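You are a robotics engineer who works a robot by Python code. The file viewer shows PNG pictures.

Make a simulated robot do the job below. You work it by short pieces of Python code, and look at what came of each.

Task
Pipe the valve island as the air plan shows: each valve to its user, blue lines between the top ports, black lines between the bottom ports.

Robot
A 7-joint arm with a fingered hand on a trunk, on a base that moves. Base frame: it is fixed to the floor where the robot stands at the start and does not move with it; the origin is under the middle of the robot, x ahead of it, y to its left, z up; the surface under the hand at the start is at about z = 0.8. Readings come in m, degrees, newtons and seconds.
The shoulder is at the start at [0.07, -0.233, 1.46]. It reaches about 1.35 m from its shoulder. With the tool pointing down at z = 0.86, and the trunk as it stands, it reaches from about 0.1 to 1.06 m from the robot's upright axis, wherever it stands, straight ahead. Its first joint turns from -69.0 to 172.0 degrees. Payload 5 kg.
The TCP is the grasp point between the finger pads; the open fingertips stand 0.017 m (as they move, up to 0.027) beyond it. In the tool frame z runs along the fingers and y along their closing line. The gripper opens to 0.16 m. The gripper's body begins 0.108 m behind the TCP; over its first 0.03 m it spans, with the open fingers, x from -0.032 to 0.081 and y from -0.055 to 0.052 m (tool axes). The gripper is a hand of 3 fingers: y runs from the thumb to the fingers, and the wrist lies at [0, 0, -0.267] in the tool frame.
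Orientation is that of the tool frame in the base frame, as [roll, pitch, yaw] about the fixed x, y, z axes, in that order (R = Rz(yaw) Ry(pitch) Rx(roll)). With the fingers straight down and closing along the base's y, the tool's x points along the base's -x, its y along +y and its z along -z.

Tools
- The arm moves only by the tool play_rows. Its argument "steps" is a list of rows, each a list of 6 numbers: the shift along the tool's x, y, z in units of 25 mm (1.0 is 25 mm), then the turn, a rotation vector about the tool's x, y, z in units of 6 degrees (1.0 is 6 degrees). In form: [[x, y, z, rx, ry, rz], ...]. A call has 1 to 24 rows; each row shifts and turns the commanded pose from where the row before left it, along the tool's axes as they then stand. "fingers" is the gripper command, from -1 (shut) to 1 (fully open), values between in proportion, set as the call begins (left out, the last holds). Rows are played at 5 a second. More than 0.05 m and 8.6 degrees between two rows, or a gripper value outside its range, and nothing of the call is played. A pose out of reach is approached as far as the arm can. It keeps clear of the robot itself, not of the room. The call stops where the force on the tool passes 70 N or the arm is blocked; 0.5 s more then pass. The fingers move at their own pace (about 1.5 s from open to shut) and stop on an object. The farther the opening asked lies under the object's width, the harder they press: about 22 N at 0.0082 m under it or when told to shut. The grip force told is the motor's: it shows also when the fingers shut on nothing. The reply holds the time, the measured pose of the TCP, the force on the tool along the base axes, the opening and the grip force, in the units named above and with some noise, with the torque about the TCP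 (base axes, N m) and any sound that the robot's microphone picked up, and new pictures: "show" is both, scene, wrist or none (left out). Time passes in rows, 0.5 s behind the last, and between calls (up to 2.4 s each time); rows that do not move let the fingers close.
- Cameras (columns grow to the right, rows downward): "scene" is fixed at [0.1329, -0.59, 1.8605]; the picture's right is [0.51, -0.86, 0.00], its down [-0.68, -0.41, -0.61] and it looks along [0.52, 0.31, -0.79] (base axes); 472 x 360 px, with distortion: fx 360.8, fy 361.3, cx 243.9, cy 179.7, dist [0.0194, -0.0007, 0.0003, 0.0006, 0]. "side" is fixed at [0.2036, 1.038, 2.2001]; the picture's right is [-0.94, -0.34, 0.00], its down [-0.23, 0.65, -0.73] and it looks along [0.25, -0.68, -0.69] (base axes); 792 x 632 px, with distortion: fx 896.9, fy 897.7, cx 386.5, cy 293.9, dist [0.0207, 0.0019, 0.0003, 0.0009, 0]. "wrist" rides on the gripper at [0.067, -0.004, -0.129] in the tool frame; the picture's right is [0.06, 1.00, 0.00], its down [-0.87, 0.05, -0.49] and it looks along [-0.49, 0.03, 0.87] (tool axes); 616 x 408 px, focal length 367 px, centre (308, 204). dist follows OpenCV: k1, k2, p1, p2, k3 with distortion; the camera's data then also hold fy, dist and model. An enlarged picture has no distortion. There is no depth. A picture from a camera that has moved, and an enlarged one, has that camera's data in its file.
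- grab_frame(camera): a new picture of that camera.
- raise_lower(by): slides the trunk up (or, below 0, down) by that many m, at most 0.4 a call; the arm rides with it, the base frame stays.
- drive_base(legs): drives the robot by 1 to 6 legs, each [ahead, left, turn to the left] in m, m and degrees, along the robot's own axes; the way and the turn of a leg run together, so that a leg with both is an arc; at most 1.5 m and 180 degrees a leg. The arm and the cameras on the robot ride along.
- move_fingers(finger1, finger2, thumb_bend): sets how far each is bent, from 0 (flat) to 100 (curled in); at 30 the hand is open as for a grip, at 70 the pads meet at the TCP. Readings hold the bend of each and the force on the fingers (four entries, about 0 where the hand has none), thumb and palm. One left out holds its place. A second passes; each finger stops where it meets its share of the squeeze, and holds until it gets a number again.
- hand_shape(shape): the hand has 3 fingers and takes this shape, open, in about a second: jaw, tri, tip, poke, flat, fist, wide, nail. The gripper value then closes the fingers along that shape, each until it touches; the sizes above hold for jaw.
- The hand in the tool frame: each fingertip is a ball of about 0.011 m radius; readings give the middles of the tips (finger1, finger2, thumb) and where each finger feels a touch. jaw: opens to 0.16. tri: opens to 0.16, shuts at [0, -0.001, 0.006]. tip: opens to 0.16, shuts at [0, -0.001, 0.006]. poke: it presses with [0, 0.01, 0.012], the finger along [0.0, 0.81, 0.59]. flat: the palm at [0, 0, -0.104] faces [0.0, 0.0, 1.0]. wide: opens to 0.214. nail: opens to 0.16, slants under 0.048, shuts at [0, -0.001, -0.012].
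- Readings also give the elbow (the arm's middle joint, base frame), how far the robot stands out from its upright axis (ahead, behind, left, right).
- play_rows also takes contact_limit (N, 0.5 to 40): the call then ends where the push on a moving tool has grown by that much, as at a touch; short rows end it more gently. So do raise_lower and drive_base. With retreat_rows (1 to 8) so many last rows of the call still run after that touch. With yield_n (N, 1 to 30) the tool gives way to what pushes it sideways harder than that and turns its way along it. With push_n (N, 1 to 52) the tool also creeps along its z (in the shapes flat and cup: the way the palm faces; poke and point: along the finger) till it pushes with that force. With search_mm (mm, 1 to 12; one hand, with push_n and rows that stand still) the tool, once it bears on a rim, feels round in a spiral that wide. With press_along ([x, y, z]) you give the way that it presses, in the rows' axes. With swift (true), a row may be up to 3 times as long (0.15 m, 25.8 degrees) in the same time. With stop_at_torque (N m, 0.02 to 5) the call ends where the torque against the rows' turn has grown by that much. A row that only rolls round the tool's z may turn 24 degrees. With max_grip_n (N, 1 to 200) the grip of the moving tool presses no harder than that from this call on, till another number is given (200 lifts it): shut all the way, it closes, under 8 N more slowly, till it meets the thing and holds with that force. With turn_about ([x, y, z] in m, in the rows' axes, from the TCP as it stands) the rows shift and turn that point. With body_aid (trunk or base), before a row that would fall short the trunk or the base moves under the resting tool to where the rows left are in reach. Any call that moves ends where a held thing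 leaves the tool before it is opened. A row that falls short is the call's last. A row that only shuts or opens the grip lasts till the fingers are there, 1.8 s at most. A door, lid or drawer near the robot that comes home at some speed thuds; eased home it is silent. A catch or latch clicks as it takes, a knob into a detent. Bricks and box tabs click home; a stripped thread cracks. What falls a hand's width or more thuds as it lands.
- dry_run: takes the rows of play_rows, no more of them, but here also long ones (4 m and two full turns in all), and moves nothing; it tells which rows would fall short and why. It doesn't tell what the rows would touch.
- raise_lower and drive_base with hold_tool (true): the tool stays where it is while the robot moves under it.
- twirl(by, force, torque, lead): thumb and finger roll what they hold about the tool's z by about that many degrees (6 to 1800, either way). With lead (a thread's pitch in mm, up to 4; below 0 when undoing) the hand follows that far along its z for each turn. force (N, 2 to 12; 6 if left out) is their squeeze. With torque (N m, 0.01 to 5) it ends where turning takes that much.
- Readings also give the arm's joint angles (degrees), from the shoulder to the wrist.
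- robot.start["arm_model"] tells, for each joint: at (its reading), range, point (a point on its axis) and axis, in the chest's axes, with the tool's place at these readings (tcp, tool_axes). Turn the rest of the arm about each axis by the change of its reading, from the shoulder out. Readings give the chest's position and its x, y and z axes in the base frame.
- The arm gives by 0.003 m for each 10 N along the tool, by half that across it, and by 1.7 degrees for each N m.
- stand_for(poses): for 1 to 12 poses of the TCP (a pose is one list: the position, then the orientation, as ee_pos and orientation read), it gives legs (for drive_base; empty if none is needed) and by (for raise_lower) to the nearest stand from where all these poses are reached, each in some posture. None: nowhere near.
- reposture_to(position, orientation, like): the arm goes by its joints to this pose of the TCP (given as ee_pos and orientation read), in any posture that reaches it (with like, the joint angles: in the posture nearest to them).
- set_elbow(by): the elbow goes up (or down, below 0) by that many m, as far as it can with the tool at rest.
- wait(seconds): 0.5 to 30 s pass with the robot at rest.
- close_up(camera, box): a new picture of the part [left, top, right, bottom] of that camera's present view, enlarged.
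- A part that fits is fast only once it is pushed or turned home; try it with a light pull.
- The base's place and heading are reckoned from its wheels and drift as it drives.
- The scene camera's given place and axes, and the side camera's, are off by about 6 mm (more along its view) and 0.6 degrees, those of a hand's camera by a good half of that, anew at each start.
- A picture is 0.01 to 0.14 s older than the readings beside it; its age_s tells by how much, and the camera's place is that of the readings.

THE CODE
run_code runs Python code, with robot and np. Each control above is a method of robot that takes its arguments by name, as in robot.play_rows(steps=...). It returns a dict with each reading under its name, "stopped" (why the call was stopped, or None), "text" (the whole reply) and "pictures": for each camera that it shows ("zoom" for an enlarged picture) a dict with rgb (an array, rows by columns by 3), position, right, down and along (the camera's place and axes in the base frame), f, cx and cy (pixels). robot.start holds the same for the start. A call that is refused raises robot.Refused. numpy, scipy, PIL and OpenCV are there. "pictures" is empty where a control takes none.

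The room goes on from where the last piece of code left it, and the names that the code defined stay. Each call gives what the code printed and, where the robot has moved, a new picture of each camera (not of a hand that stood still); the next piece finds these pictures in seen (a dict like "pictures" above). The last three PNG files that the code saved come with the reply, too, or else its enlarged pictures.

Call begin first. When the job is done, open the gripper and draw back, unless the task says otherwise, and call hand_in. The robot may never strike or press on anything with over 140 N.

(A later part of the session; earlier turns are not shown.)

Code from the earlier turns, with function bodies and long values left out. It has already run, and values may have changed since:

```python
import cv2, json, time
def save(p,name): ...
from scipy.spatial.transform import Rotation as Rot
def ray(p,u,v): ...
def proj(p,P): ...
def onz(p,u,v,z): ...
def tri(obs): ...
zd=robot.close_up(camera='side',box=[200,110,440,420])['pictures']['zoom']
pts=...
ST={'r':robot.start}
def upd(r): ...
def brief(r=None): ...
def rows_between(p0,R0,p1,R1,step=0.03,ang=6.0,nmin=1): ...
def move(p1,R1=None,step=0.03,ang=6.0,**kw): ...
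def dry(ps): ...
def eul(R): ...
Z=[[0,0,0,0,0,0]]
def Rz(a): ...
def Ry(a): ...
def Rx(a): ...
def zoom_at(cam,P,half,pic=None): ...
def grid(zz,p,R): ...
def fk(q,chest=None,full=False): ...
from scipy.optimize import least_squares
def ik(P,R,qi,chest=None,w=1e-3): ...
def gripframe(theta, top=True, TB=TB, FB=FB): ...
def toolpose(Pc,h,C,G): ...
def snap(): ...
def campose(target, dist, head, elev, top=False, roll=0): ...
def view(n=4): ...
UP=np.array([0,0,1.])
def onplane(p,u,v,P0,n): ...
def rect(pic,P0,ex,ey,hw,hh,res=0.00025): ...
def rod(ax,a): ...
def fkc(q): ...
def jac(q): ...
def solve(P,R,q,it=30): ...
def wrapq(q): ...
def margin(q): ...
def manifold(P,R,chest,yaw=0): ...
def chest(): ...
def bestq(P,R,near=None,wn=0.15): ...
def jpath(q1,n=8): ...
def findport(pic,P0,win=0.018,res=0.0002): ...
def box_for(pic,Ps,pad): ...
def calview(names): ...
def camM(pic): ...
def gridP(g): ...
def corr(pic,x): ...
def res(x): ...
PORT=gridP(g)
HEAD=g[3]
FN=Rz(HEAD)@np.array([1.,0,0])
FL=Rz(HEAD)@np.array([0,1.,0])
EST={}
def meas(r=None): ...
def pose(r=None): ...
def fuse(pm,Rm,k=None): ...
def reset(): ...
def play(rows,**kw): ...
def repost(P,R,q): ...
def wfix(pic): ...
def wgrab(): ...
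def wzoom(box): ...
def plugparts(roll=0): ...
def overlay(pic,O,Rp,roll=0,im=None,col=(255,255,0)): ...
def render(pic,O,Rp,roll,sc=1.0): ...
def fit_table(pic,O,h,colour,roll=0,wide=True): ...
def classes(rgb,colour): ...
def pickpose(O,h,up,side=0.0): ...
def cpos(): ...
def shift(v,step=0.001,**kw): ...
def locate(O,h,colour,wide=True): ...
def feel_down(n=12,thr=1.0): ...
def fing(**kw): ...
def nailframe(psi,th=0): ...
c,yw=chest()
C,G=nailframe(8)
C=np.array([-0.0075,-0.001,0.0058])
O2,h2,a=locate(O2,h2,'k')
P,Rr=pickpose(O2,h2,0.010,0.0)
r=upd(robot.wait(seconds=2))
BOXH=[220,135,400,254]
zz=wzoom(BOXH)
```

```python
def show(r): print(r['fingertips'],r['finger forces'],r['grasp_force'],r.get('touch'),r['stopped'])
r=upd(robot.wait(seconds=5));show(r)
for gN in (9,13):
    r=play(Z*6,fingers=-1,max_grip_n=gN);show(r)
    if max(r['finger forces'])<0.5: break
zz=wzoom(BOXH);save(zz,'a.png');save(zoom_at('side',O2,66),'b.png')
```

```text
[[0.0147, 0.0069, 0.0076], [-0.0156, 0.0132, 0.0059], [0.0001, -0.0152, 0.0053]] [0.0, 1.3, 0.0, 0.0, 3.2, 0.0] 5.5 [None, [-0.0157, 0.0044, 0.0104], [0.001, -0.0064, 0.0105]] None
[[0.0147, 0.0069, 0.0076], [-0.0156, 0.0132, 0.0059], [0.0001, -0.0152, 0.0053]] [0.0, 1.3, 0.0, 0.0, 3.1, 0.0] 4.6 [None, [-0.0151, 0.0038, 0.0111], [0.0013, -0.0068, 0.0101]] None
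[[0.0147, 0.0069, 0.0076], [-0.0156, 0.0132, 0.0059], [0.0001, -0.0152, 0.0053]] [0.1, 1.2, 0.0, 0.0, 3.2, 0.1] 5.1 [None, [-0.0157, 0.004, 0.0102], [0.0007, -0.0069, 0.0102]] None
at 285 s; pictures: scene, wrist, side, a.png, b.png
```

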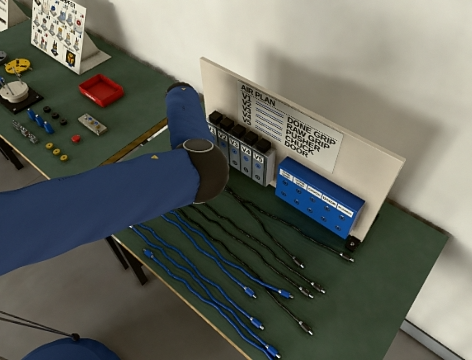

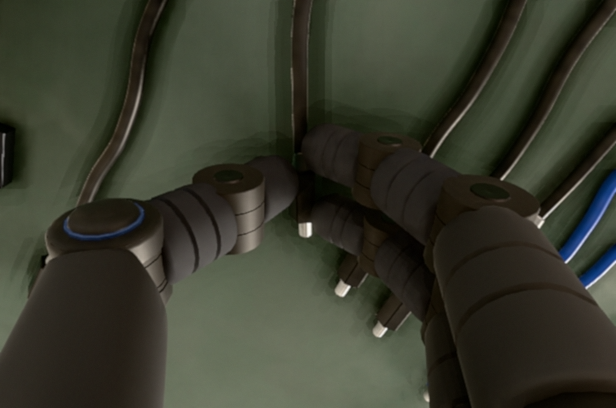

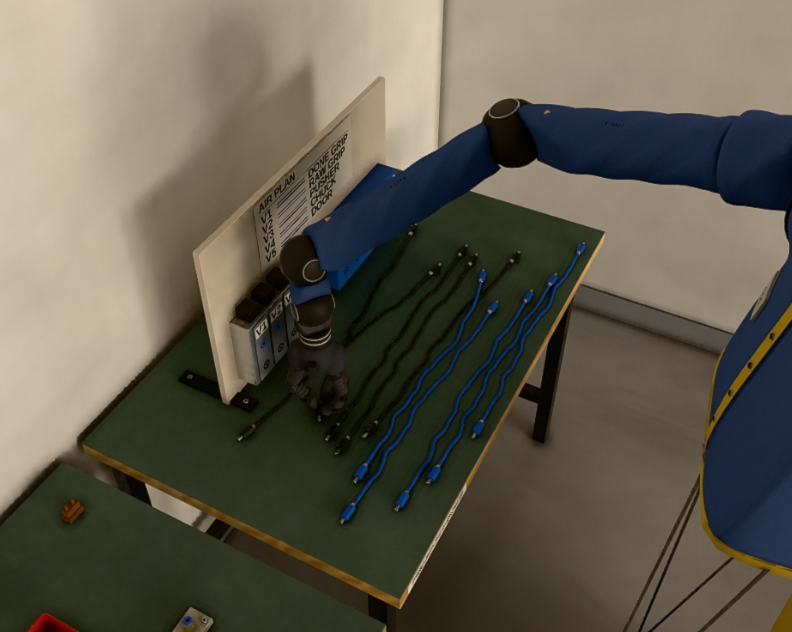

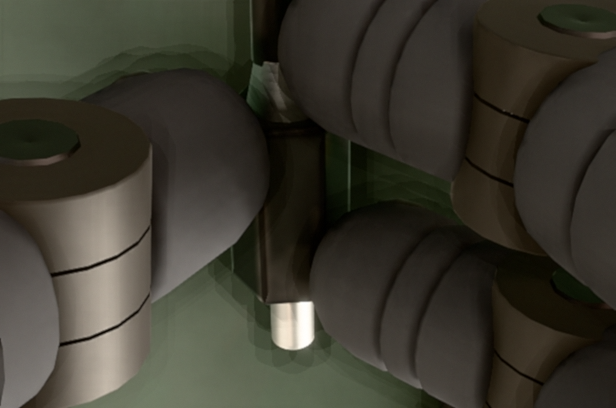

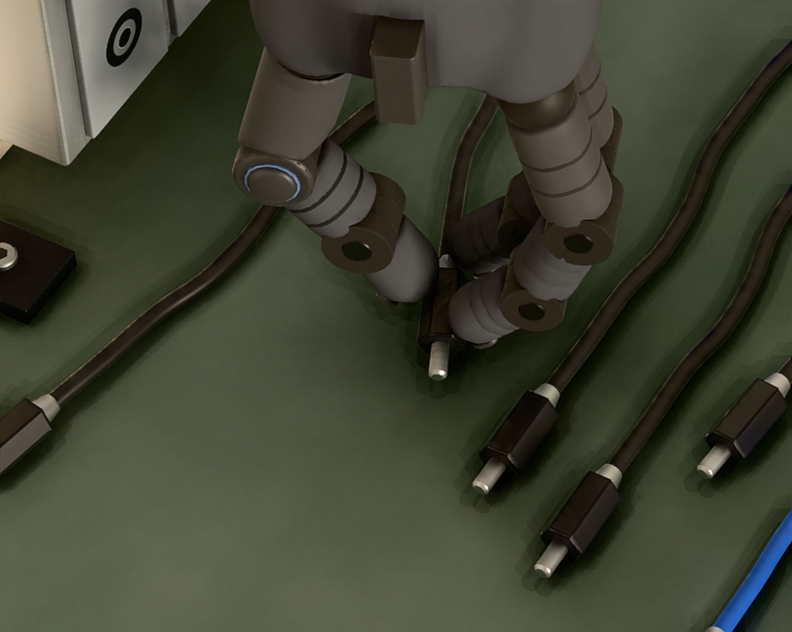

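```python
r=shift([0,0,0.004],step=0.002);show(r)
r=shift([0.005,0.08,0],step=0.008);show(r);print(r['ft_force'])
if not r['stopped']:
    r=shift([0.005,0.09,0],step=0.008);show(r);print(r['ft_force'])
zz=wzoom(BOXH);save(zz,'a.png');save(zoom_at('side',cpos(),66),'b.png')
```

```text
[[0.0147, 0.0069, 0.0076], [-0.0156, 0.0132, 0.0059], [0.0001, -0.0152, 0.0053]] [0.0, 1.2, 0.1, 0.0, 3.2, 0.0] 4.8 [None, [-0.0148, 0.0044, 0.0099], [0.0012, -0.0071, 0.0101]] None
STOPPED: stopped in row 11: the held thing left the tool; the commanded pose is now the measured one
[[0.015, 0.0057, 0.0056], [-0.0154, 0.0082, 0.0065], [-0.0005, -0.0101, 0.0041]] [0.1, 0.0, 0.0, 0.1, 0.0, 0.0] 8.7 None stopped in row 11: the held thing left the tool; the commanded pose is now the measured one
[0.2, -0.6, -0.6]
at 289 s; pictures: scene, wrist, side, a.png, b.png
```

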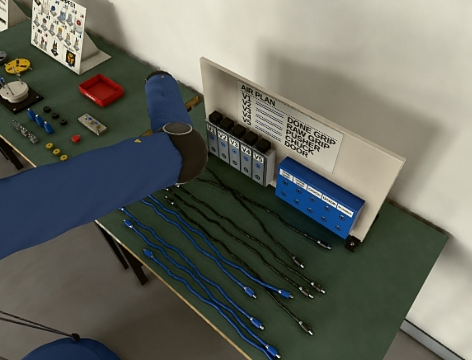

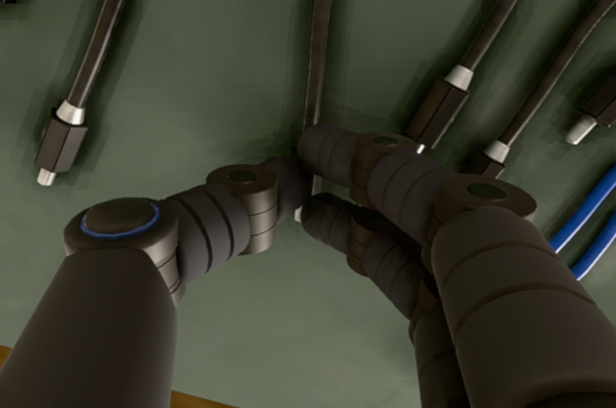

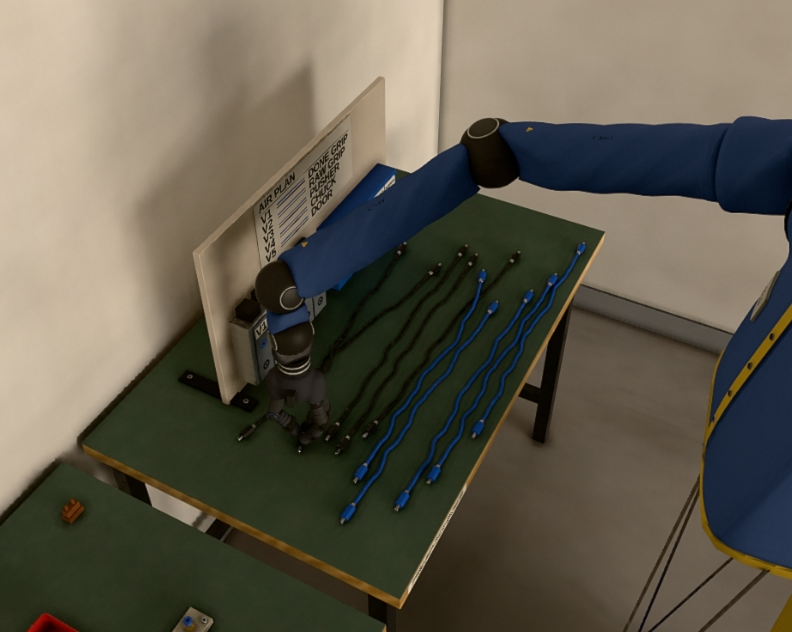

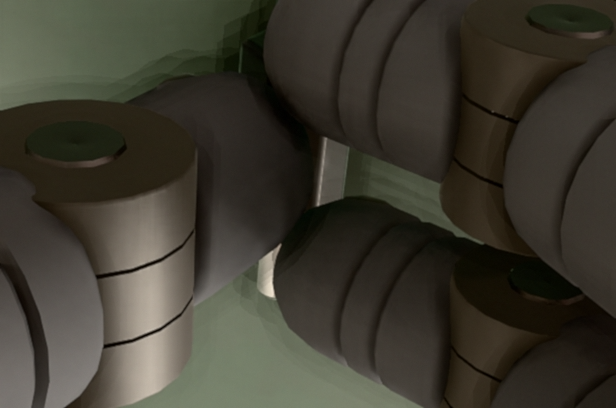

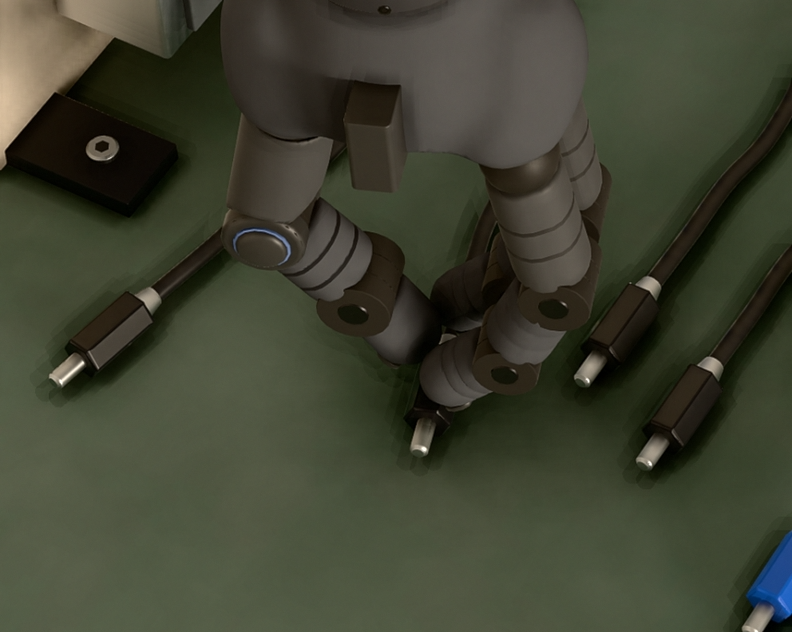

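```python
r=play(Z*4,fingers=-0.66)
r=shift([0,0,0.015],step=0.01)
Oe=cpos()+Rz(h2)[:,0]*0.015
O2,h2,a=locate(Oe,h2-5,'k')
P,Rr=pickpose(O2,h2,0.009,0.0);r=move(P,Rr,step=0.01)
r=shift([0.033,0.0,0],step=0.004);print(r['ft_force'])
r=shift([-0.004,0.0,0],step=0.004)
r=shift([0,0,0.05],step=0.015)
r=upd(robot.hand_shape(shape='nail'));r=play(Z*10,fingers=-0.68)
O2,h2,a2=locate(O2+np.array([0.027,0,0]),h2-3,'k')
save(np.hstack([a,a2]),'a.png')
```

```text
plug [0.7294 0.1015 0.807 ] 102.0 [0.88 0.77]
[-0.5, 0.9, 0.3]
plug [0.756  0.1029 0.807 ] 92.7 [0.81 0.71]
at 302 s; pictures: scene, wrist, side, a.png
```

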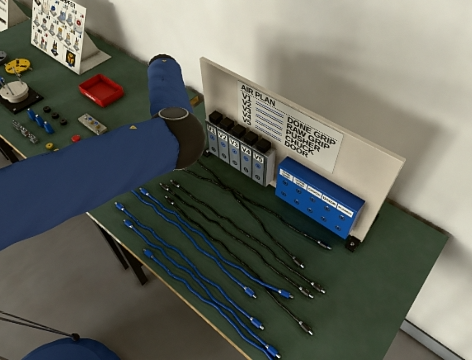

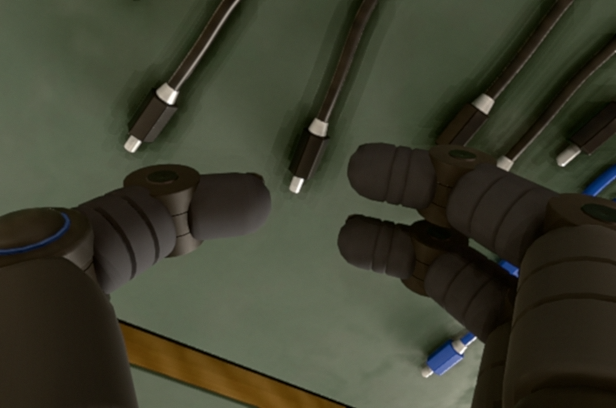

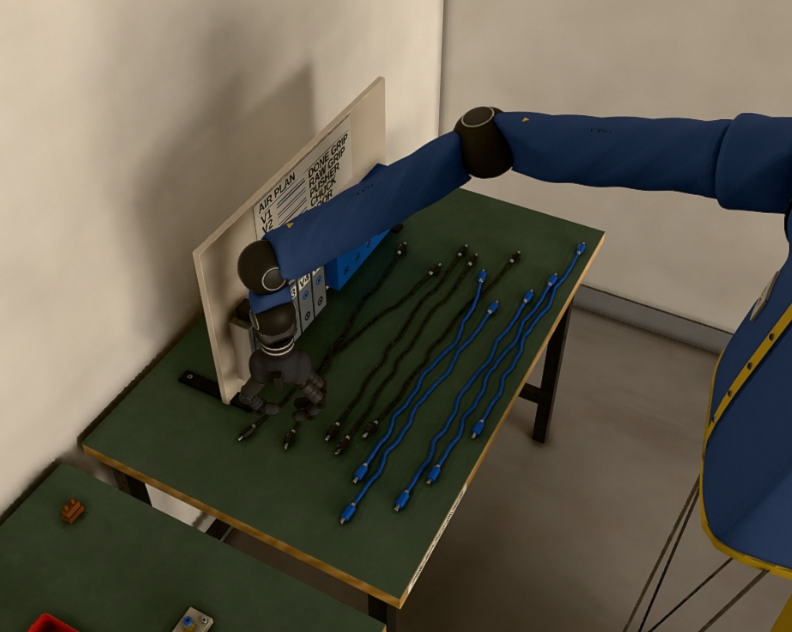

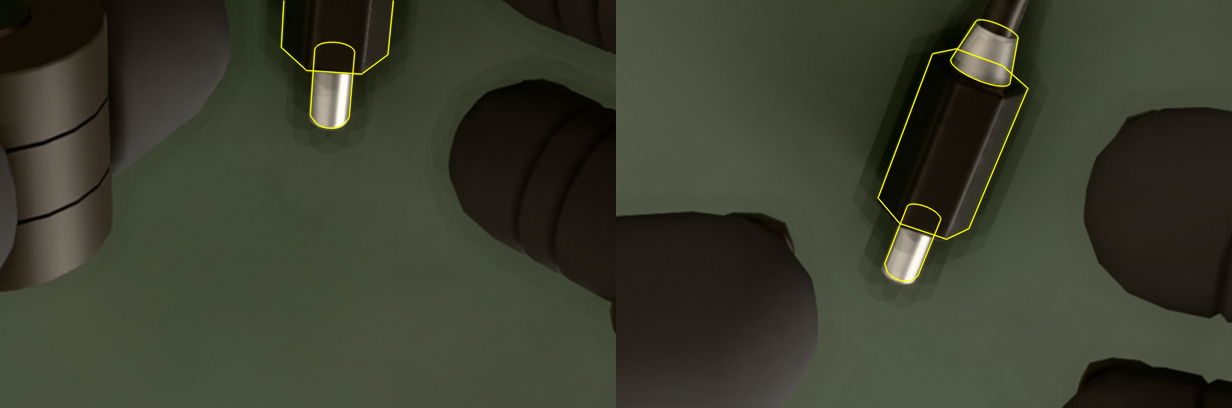

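```python
C,G=nailframe(0);SP=0.0155
P,Rr=pickpose(O2,h2,0.025,0.0);r=move(P,Rr,step=0.015);brief()
O2,h2,a=locate(O2,h2,'k',False)
P,Rr=pickpose(O2,h2,0.009,0.0);r=move(P,Rr,step=0.005)
feel_down(thr=1.0)
r=play(Z*10,fingers=-1,max_grip_n=6,push_n=3);show(r);print(cpos())
BOXH=[220,150,400,269]
z1=wzoom(BOXH);s1=zoom_at('side',O2,66)
r=shift([0,0,0.012],step=0.004);show(r)
z2=wzoom(BOXH);s2=zoom_at('side',O2,66)
save(np.hstack([z1['rgb'],z2['rgb']]),'a.png');save(np.hstack([s1['rgb'][150:480,150:650],s2['rgb'][150:480,150:650]]),'b.png')
```

```text
t 303.3 p [0.7558, 0.0809, 0.8187] o [180.0, 0.1, -87.1] F [-0.1, -0.7, 0.0] gap 0.0257 g 0.1 q [71.1, 16.9, -95.1, 62.7, -72.1, -11.5, -47.9] stop None
plug [0.7562 0.1025 0.807 ] 92.8 [0.68 0.7 ]
down 6 [0.7562 0.0868 0.8103] [1.3, 1.2, 0.1, 0.1, 1.5, 0.0] [-0.8, 0.0, 3.9] [[0.0147, 0.0182, -0.0011], [-0.0157, 0.018, -0.0013], [-0.0003, -0.0249, -0.0009]]
[[0.0155, 0.0071, -0.0121], [-0.0155, 0.0162, -0.0122], [-0.0002, -0.0193, -0.0124]] [1.0, 2.6, 0.0, 0.0, 6.8, 0.1] 5.2 [[0.0145, 0.007, -0.0018], [-0.0164, 0.009, -0.0077], [0.0013, -0.0103, -0.0096]] None
[0.7558 0.0866 0.8097]
[[0.0148, 0.0065, -0.011], [-0.0153, 0.015, -0.0116], [-0.0004, -0.017, -0.0144]] [0.0, 2.1, 0.1, 0.0, 5.4, 0.0] 5.8 [None, [-0.0204, 0.0067, -0.004], [0.0002, -0.0081, -0.0083]] None
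at 312 s; pictures: scene, wrist, side, a.png, b.png
```

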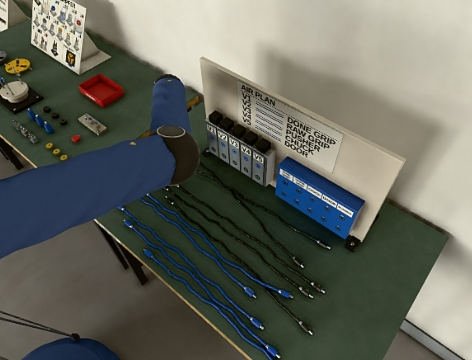

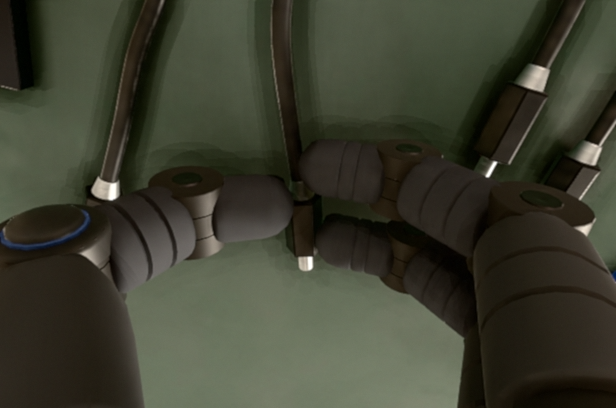

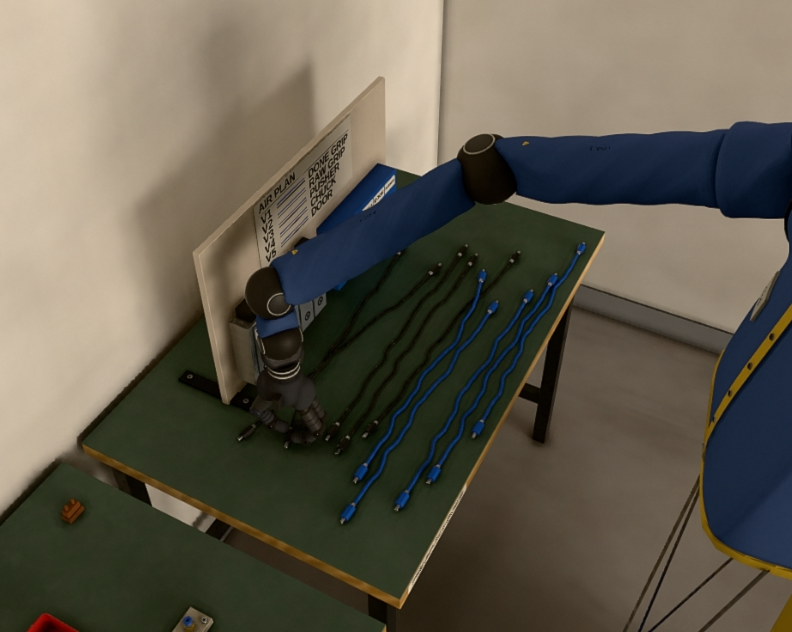

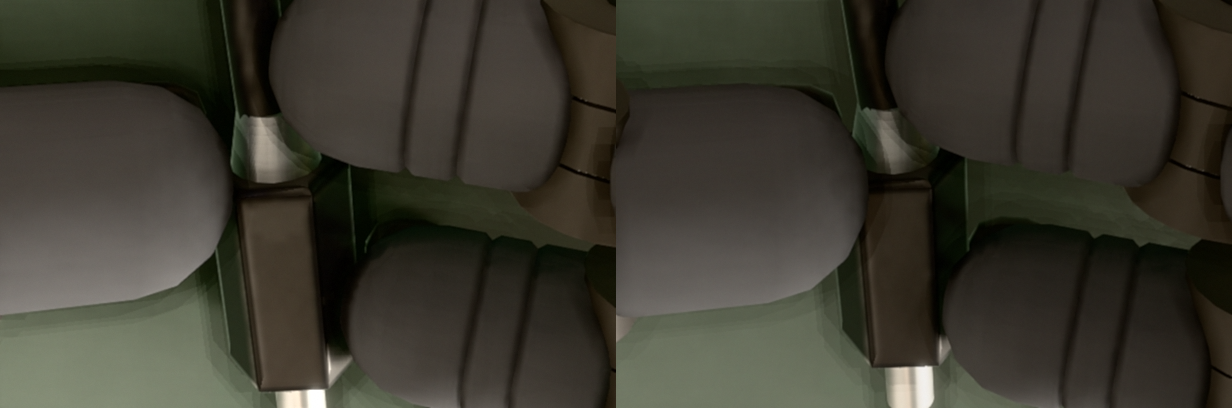

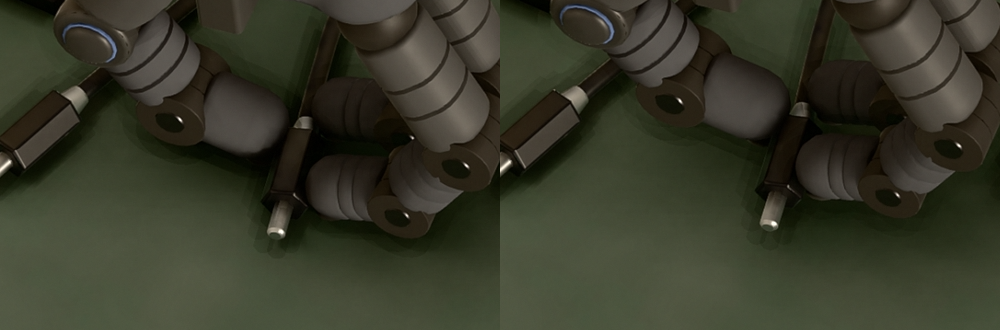

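```python
r=shift([0,0,0.008],step=0.004);show(r)
r=play(Z*6,fingers=-1,max_grip_n=12);show(r)
z1=wzoom(BOXH)
r=shift([-0.01,0.06,0],step=0.008);show(r)
if not r['stopped']:
    r=shift([0.0,-0.03,0.02],step=0.008);show(r)
z2=wzoom(BOXH);s2=zoom_at('side',cpos(),66)
save(np.hstack([z1['rgb'],z2['rgb']]),'a.png');save(s2,'b.png')
```

```text
[[0.0143, 0.0072, -0.0098], [-0.0153, 0.0142, -0.0115], [0.0004, -0.0164, -0.0129]] [0.0, 2.5, 0.0, 0.0, 6.4, 0.1] 6.2 [None, [-0.0184, 0.0066, -0.0035], [0.0012, -0.0075, -0.008]] None
[[0.015, 0.0062, -0.011], [-0.0153, 0.0142, -0.0115], [-0.0001, -0.0159, -0.0145]] [0.1, 5.1, 0.0, 0.1, 11.2, 0.0] 12.5 [None, [-0.0178, 0.0058, -0.0051], [-0.0002, -0.0079, -0.0068]] None
[[0.015, 0.0062, -0.011], [-0.0153, 0.0142, -0.0115], [-0.0001, -0.0159, -0.0145]] [0.1, 5.2, 0.0, 0.1, 11.8, 0.0] 11.9 [None, [-0.0186, 0.0065, -0.0051], [0.0, -0.0083, -0.0079]] None
[[0.015, 0.0062, -0.011], [-0.0153, 0.0142, -0.0115], [-0.0001, -0.0159, -0.0145]] [0.0, 5.4, 0.0, 0.0, 12.0, 0.0] 12.2 [None, [-0.018, 0.0067, -0.0046], [0.0001, -0.0075, -0.0074]] None
at 318 s; pictures: scene, wrist, side, a.png, b.png
```

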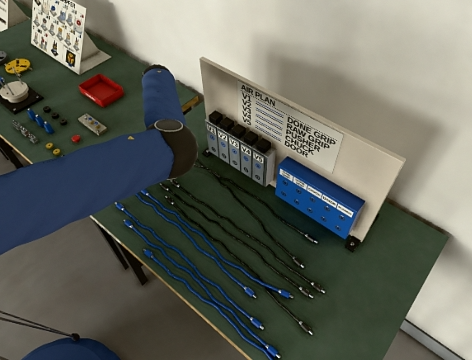

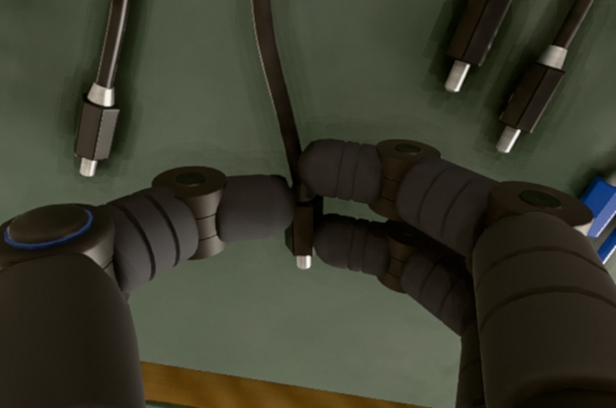

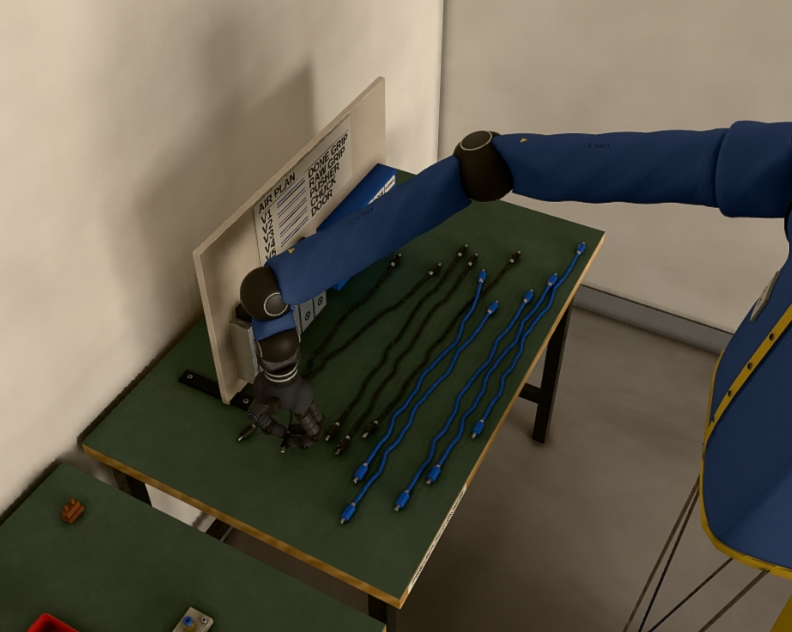

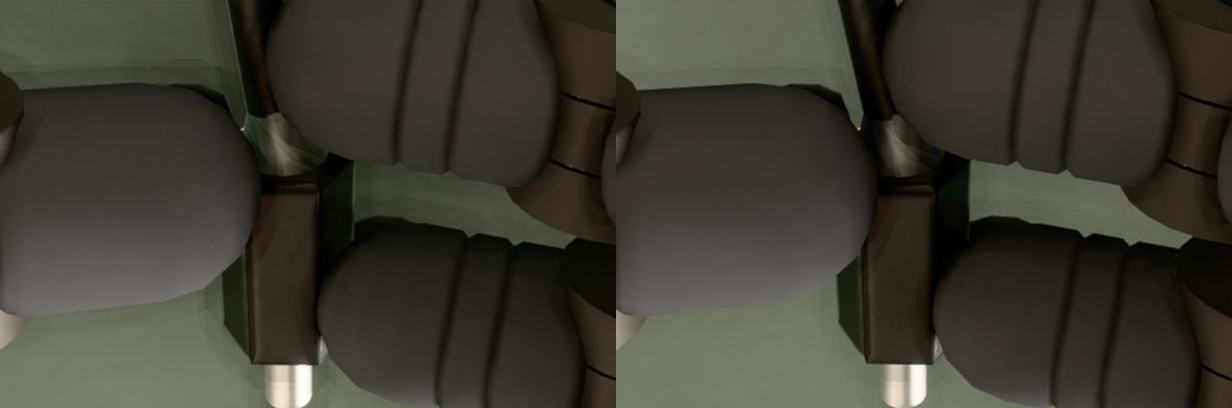

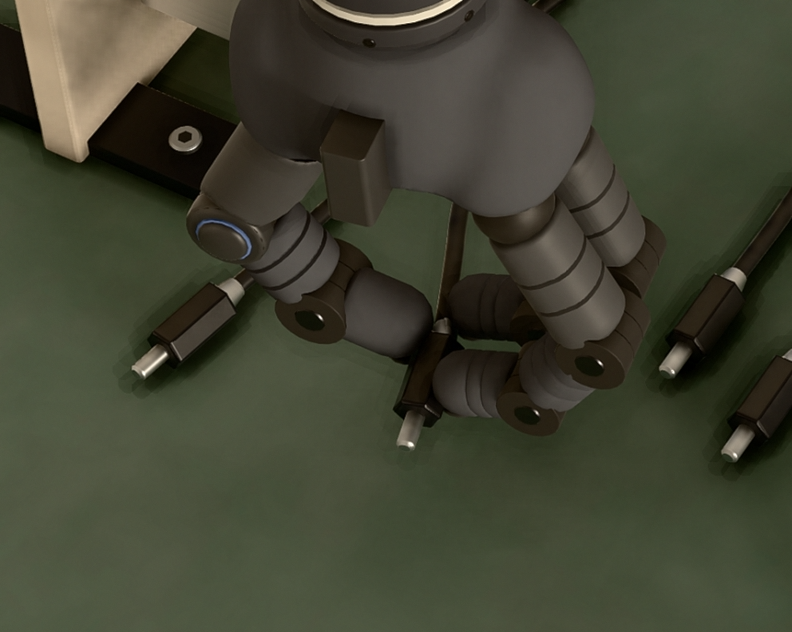

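```python
wp=wgrab()
REF=[]
for uv,hh in (((90,160),72),((459,64),82),((513,129),82)):
    Og=onz(wp,*uv,0.807);zz=wzoom(box_for(wp,[Og],58));Oq,hq,sc=fit_table(zz,Og,hh,'k');print(Oq,hq,sc);REF.append((Oq,hq))
so=[]
for n in PORT:
    f=findport(zd,PORT[n],win=0.022)
    if f and f[1]>0.6: so.append((zd,PORT[n],f[0]))
print(len(so))
sz=zoom_at('side',cpos(),66)
# local offsets of the resting plugs in the side picture
for Oq,hq in REF:
    Of,hf,sc=fit_table(sz,Oq,hq,'k');
    if sc[0]<0.6:
        best=max((fit_table(sz,Oq+np.array([dx,dy,0]),hq,'k') for dx in(-.012,0,.012) for dy in(-.012,0,.012)),key=lambda t:t[2][0]+t[2][1]);Of,hf,sc=best
    print(Of-Oq,hf-hq,sc);so.append((sz,Oq,proj(sz,Of)[0]))
def res(x): return np.r_[np.concatenate([(proj(corr(pc,x),X)[0]-uv)/pc['f']*1.9/0.0006 for pc,X,uv in so]),x[:3]/0.008,x[3:]/0.012]
s=least_squares(res,np.zeros(6),loss='soft_l1');XS=s.x;print(XS,np.round(s.fun*0.6,1))
def sfix(pic): return corr(pic,XS)
sz=sfix(sz);wz=wzoom([250,190,352,275]);save(np.hstack([wz['rgb']]),'a.png');save(sz,'b.png')
```

```text
[0.8467 0.1161 0.807 ] 71.91830177281061 (np.float32(0.79968464), np.float32(0.8526274))
[0.6872 0.0586 0.807 ] 83.7908032034681 (np.float32(0.7390933), np.float32(0.91382426))
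[0.6554 0.0826 0.807 ] 82.44842084990998 (np.float32(0.7221107), np.float32(0.942668))
10
[-0.0155  0.0092  0.    ] -0.40470674406769547 (np.float32(0.6545938), np.float32(0.86191577))
[ 0.0428 -0.018   0.    ] 28.398641405976804 (np.float32(0.59578824), np.float32(0.79893976))
code27:35: RuntimeWarning: invalid value encountered in scalar divide
  return mk(x)[0],h+x[2],((m*metal).sum()/m.sum(),(b*body).sum()/b.sum())
[-0.0134  0.0079  0.    ] -2.60628641188886 (np.float32(0.54116744), np.float32(0.8462857))
[-0.0083  0.0265  0.0079  0.0079  0.0021  0.0176] [ -1.1   9.4   2.8   0.1  -6.6   8.8  -5.1   6.5   1.1  -0.2   8.1  -9.3   0.3   0.    4.2 -15.   -0.3  -0.1  -0.3   0.1  -2.6 -18.9  44.1  16.9  -0.5 -21.5
  -0.6   2.    0.6   0.4   0.1   0.9]
at 318 s; pictures: a.png, b.png
```

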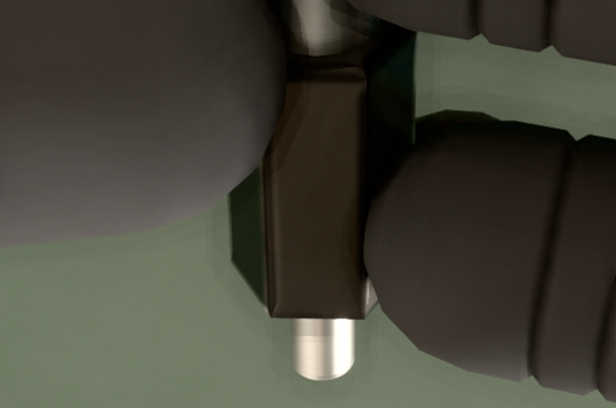

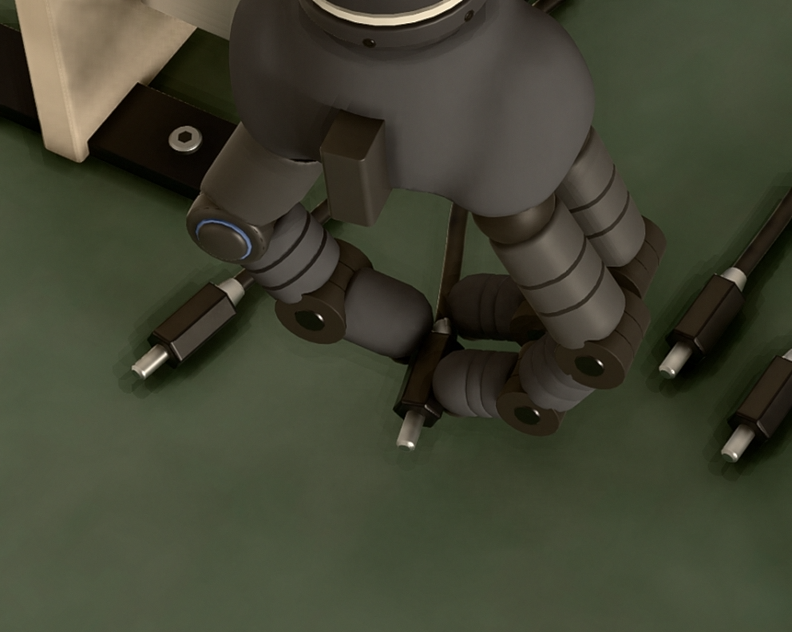

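```python
sz0=zoom_at('side',cpos(),66)
so=[(zd,PORT[k],np.array(b)+0.5) for k,(a,b) in pts.items()]
for (Oq,hq),uv in zip(REF,[(138,371),(668,372),(730,456)]): so.append((sz0,Oq+Rz(hq)[:,0]*0.012,np.array(uv)+0.5))
s=least_squares(res,np.zeros(6),loss='soft_l1');XS=s.x;print(XS,np.round(s.fun*0.6,1))
so=[]
for n in PORT:
    f=findport(sfix(zd),PORT[n],win=0.004)
    if f and f[1]>0.5: so.append((zd,PORT[n],f[0]))
for Oq,hq in REF:
    Of,hf,sc=fit_table(sfix(sz0),Oq,hq,'k',wide=False);so.append((sz0,Oq,proj(sfix(sz0),Of)[0]))
s=least_squares(res,XS,loss='soft_l1');XS=s.x;print(len(so),XS,np.round(s.fun*0.6,1))
sz=sfix(sz0);p,R=pose()
def plugR(yaw,pitch): return nailframe(0)[1]@Rz(yaw)@Ry(pitch)   # in the tool frame; pitch>0 is nose down
# points: (plug coordinates, wrist pixel)
def feat(x,pw,ps):
    O=p+R@(x[:3]*0.001);Rp=R@plugR(x[3],x[4])@Rx(x[5]);out=[]
    for X,uv in pw: out+=list((proj(wz,O+Rp@(np.array(X)*0.001))[0]-uv)/3)
    for X,uv in ps: out+=list((proj(sz,O+Rp@(np.array(X)*0.001))[0]-uv)/2.5)
    return out
pw=[((-0.6,-3.7,6.8),(270,317)),((-0.6,3.7,6.8),(366,318)),((-0.6,-8,0),(231,261)),((-25.4,3.7,6.8),(366,69)),((-25.4,8,0),(416,33)),((11.5,0,2.7),(325,380))]
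ps=[((12,0,0),(406,445)),((0,0,0),(414,412))]
for use in ([],ps):
    s=least_squares(feat,[-23,0,-4,0,8,0],args=(pw,use));print(s.x.round(1),np.round(s.fun,1))
x=s.x;HO=x[:3]*0.001;HR=plugR(x[3],x[4]);print('tip',(HO+HR[:,0]*0.012)*1000)
save(overlay(wz,p+R@HO,R@HR,x[5]),'a.png');save(cv2.resize(overlay(sz,p+R@HO,R@HR,x[5])[280:480,300:550],None,fx=3,fy=3),'b.png')
```

```text
[ 0.0013 -0.0007 -0.0073  0.0054 -0.0054  0.0045] [-0.  -0.6  0.1 -1.3 -0.1  0.5  0.2  0.6 -0.3 -0.9 -0.2  0.   0.2 -0.2 -0.1  0.2  0.4  0.1 -0.1  0.5 -0.1  0.2  0.1 -0.1 -0.5  0.3 -0.3  0.2]
23 [-0.0015 -0.0016 -0.0068  0.0052 -0.0041  0.0028] [-0.2 -0.  -0.2 -0.1 -0.2 -0.1 -0.4 -0.2 -0.1  0.1 -0.2 -0.  -0.1 -0.1 -0.2 -0.1  0.   0.1 -0.   0.  -0.1  0.  -0.1 -0.   0.2 -0.   0.   0.1  0.   0.  -0.
  0.   0.3  0.1  0.1  0.1  0.2 -0.   0.   0.1  0.6 -0.4  0.2  0.3  0.3  0.2 -0.1 -0.1 -0.5  0.3 -0.2  0.1]
[-25.1   0.9  -3.1   3.7   4.7   1.6] [ 1.9 -0.9 -1.1 -0.8  0.2  0.2 -0.9  1.9  0.8 -1.8 -0.9  1.4]
[-25.2   0.9  -3.    3.6   4.7   1.4] [ 1.9 -0.9 -1.2 -0.8  0.   0.2 -0.8  2.   0.7 -1.8 -1.   1.4 -0.1 -0.1  1.4  0.3]
tip [-37.1166   1.6324  -2.0585]
at 318 s; pictures: a.png, b.png
```

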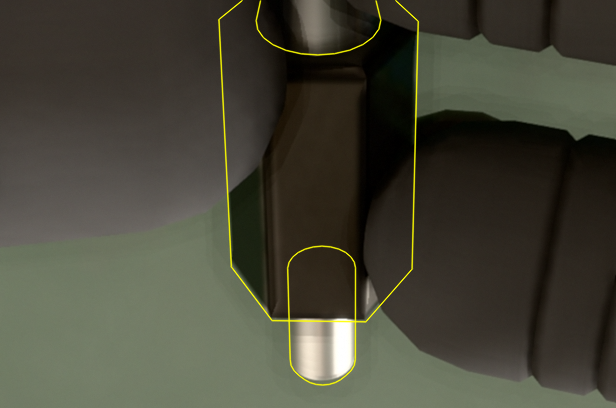

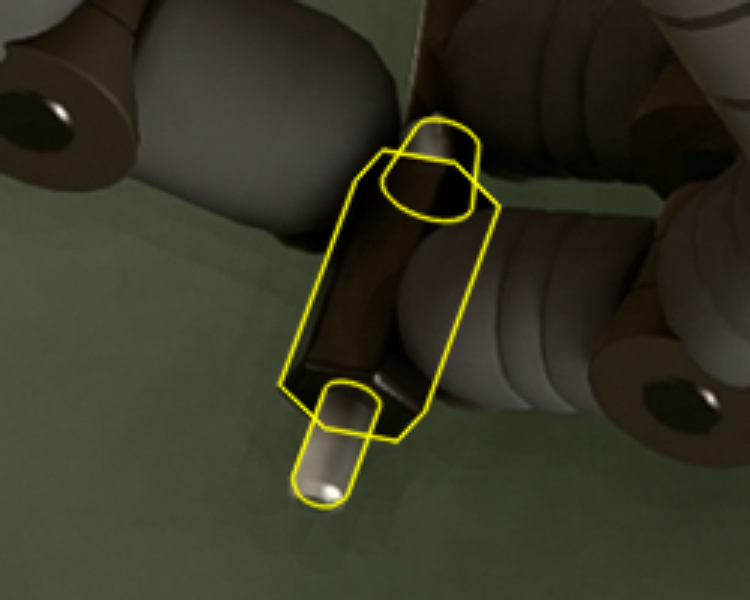

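```python
def inspose(port,gap,roll=0,dl=0,du=0,extra=0):
    # tool pose with the stem tip 'gap' before the port; roll>0 lifts the left (finger) side; extra leans the hand farther back
    Rp=Rz(HEAD)@Ry(-extra)@Rx(roll);R=Rp@HR.T
    tip=PORT[port]-FN*gap+FL*dl+UP*du
    return tip-R@(HO+HR[:,0]*0.012),R
def tippos():
    p,R=pose();return p+R@(HO+HR[:,0]*0.012)
def rel(port):
    d=tippos()-PORT[port];return (np.array([d@FN,d@FL,d[2]])*1000).round(1)
P,Rr=inspose('V1b',0.07)
r=shift([0,0,0.05],step=0.015);show(r)
print(dry([(P+UP*0.02,Rr),(inspose('V1b',-0.012)[0],Rr)]))
r=move(P+UP*0.02,Rr,step=0.012,ang=4);show(r);brief()
P,Rr=inspose('V1b',0.03);r=move(P,Rr,step=0.01);show(r);print(rel('V1b'))
wz=wzoom([250,190,352,275]);p,R=pose()
save(overlay(wz,p+R@HO,R@HR),'a.png');save(zoom_at('side',PORT['V1b'],66),'b.png')
```

```text
[[0.015, 0.0062, -0.011], [-0.0153, 0.0142, -0.0115], [-0.0001, -0.0159, -0.0145]] [0.0, 5.3, 0.0, 0.0, 12.0, 0.1] 11.8 [None, [-0.0186, 0.0069, -0.0053], [-0.0004, -0.0078, -0.0074]] None
every row is in reach
fingertips at the last pose, as now bent (base frame): [[0.812, -0.003, 0.88], [0.843, -0.002, 0.884], [0.822, -0.028, 0.884]]
[[0.015, 0.0062, -0.011], [-0.0153, 0.0142, -0.0115], [-0.0001, -0.0159, -0.0145]] [0.1, 5.5, 0.1, 0.0, 12.1, 0.1] 11.7 [None, [-0.0184, 0.0062, -0.0036], [0.0006, -0.0092, -0.0075]] None
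t 325.5 p [0.7445, -0.0004, 0.8907] o [179.4, 4.9, 168.3] F [-0.7, 0.1, 0.6] gap 0.0025 g 11.7 q [74.3, 28.1, -93.6, 78.3, -73.5, -15.6, 60.4] stop None
[[0.015, 0.0062, -0.011], [-0.0153, 0.0142, -0.0115], [-0.0001, -0.0159, -0.0145]] [0.0, 5.4, 0.0, 0.0, 12.0, 0.0] 12.0 [None, [-0.0185, 0.0056, -0.0041], [0.0001, -0.0081, -0.0082]] None
[-30.1   0.1   0.1]
at 327 s; pictures: scene, wrist, side, a.png, b.png
```

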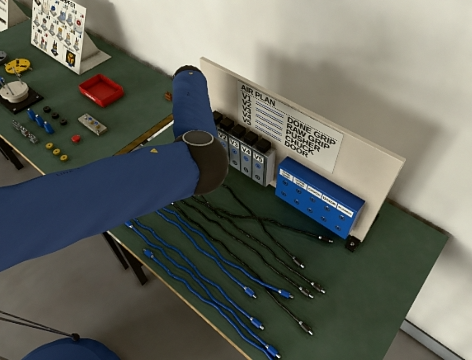

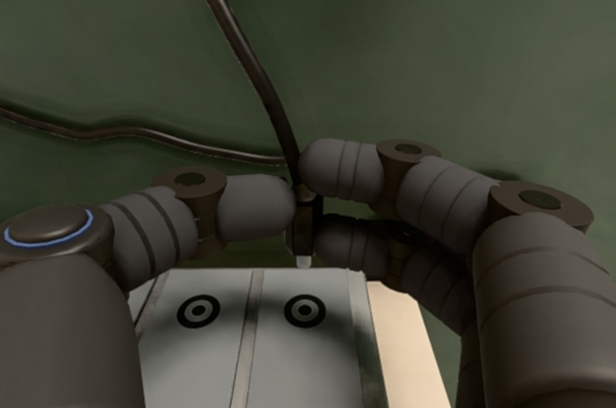

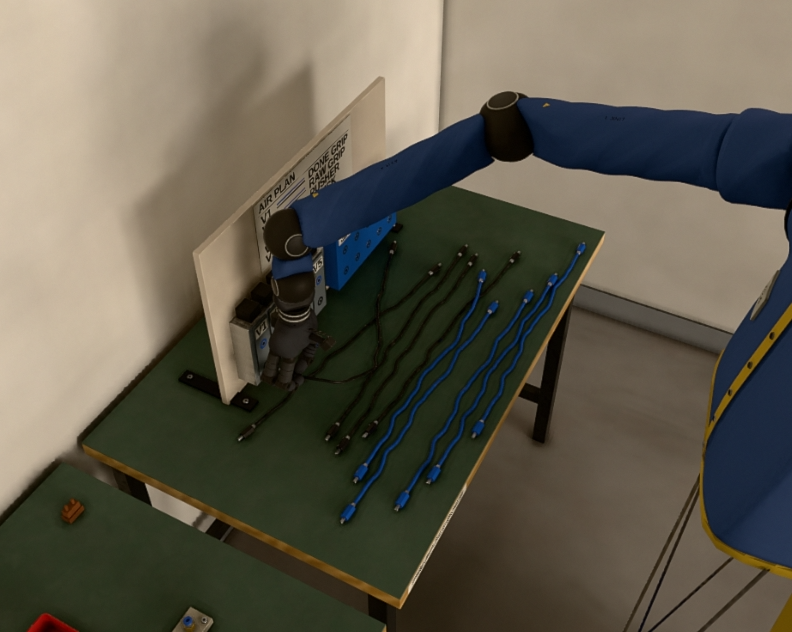

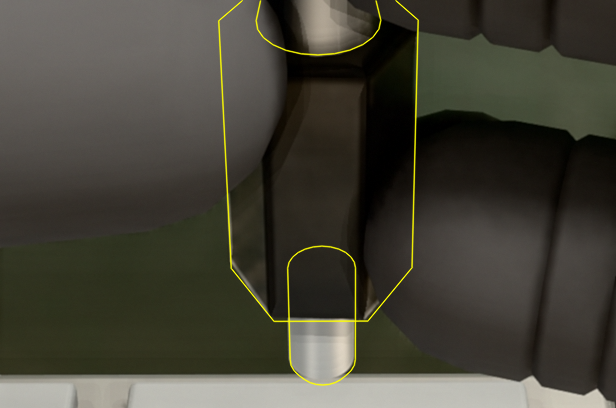

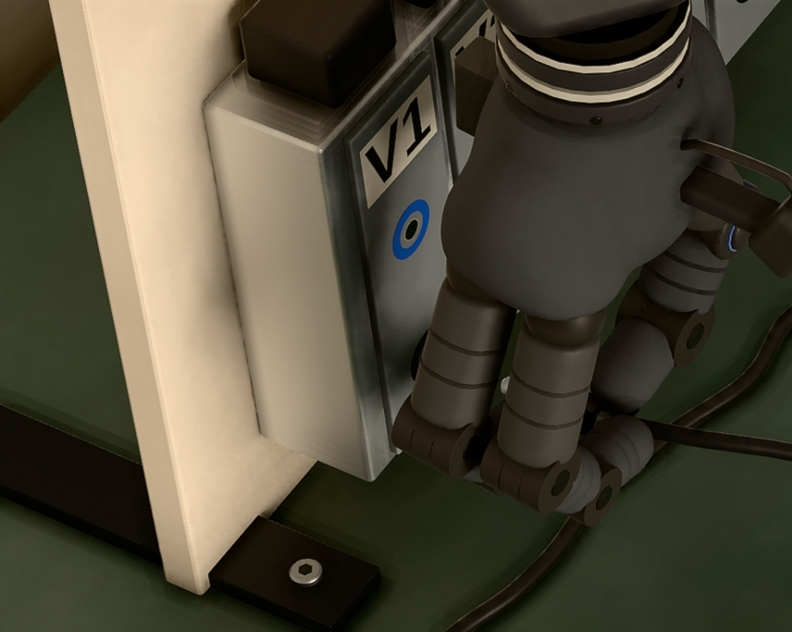

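```python
def seeport(port,names=None):
    wp=wgrab();i=int(port[1]);names=names or [port]+[f'{port[0]}{j}{port[2]}' for j in (i+1,) if j<=5]
    zz=wzoom(box_for(wp,[PORT[n] for n in names],30));obs={}
    for n in names:
        f=findport(zz,PORT[n],win=0.007,res=0.0001)
        if f and f[1]>0.8: obs[n]=f[0]
    if port not in obs: print('port not seen');return zz
    def rs(t):
        q=dict(zz);q['position']=zz['position']+t*0.001
        return np.r_[np.concatenate([(proj(q,PORT[n])[0]-uv)/(0.5 if n==port else 1.0) for n,uv in obs.items()]),t/0.8]
    t=least_squares(rs,np.zeros(3)).x;EST['p']=EST['p']+t*0.001;EST['n']=12
    print('seen',list(obs),'corr',t.round(1),'rel',rel(port));zz['position']=zz['position']+t*0.001
    return zz
def fuse(pm,Rm,k=None):
    dp=pm-EST['p'];dr=Rot.from_matrix(Rm@EST['R'].T).as_rotvec()
    if np.linalg.norm(dp)>0.0055 or np.degrees(np.linalg.norm(dr))>1.2: EST['n']=0
    EST['n']=EST['n']+1 if EST['n']<5 else max(5,EST['n']-1);k=1/EST['n']
    if EST.get('lock') and EST['n']>1: return
    EST['p']=EST['p']+k*dp;EST['R']=Rot.from_rotvec(k*dr).as_matrix()@EST['R']
seeport('V1b');EST['lock']=True
P,Rr=inspose('V1b',0.012);r=move(P,Rr,step=0.005)
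zz=seeport('V1b');p,R=pose();save(overlay(zz,p+R@HO,R@HR),'a.png')
P,Rr=inspose('V1b',0.003);r=move(P,Rr,step=0.003)
def Fp(r=None):
    r=r or ST['r'];F=np.array(r.get('mean force') or r['ft_force']);return np.array([F@FN,F@FL,F[2]]).round(1)
for i in range(8):
    r=shift(FN*0.001);print(rel('V1b'),Fp(),r['finger forces'],[l for l in r['text'].split('\n') if 'sound' in l or 'click' in l])
    if Fp()[0]<-3: break
wz=wzoom([250,190,352,285]);p,R=pose();save(overlay(wz,p+R@HO,R@HR),'b.png')
```

```text
port not seen
port not seen
[-2.  0.  0.] [-0.2  0.7 -1. ] [0.1, 5.3, 0.0, 0.1, 12.1, 0.1] []
[-1. -0.  0.] [0.  1.3 0.2] [0.0, 5.3, 0.1, 0.1, 12.0, 0.0] []
[-0. -0.  0.] [-1.  -0.6 -0.8] [0.0, 5.2, 0.1, 0.0, 12.1, 0.0] []
[ 1. -0.  0.] [-1.   1.1  0.8] [0.0, 5.7, 0.0, 0.1, 12.6, 0.1] []
[ 2. -0.  0.] [-0.6  0.4  1.2] [0.0, 6.4, 0.1, 0.0, 13.0, 0.1] []
[ 3. -0.  0.] [-1.4  0.4  1.4] [0.0, 6.7, 0.0, 0.0, 12.8, 0.0] []
[ 4. -0.  0.] [-1.7  0.6  1. ] [0.0, 7.0, 0.0, 0.0, 12.8, 0.1] []
[ 5. -0.  0.] [-3.1  0.6  3. ] [0.0, 6.9, 0.0, 0.0, 13.2, 0.1] []
at 332 s; pictures: scene, wrist, side, a.png, b.png
```

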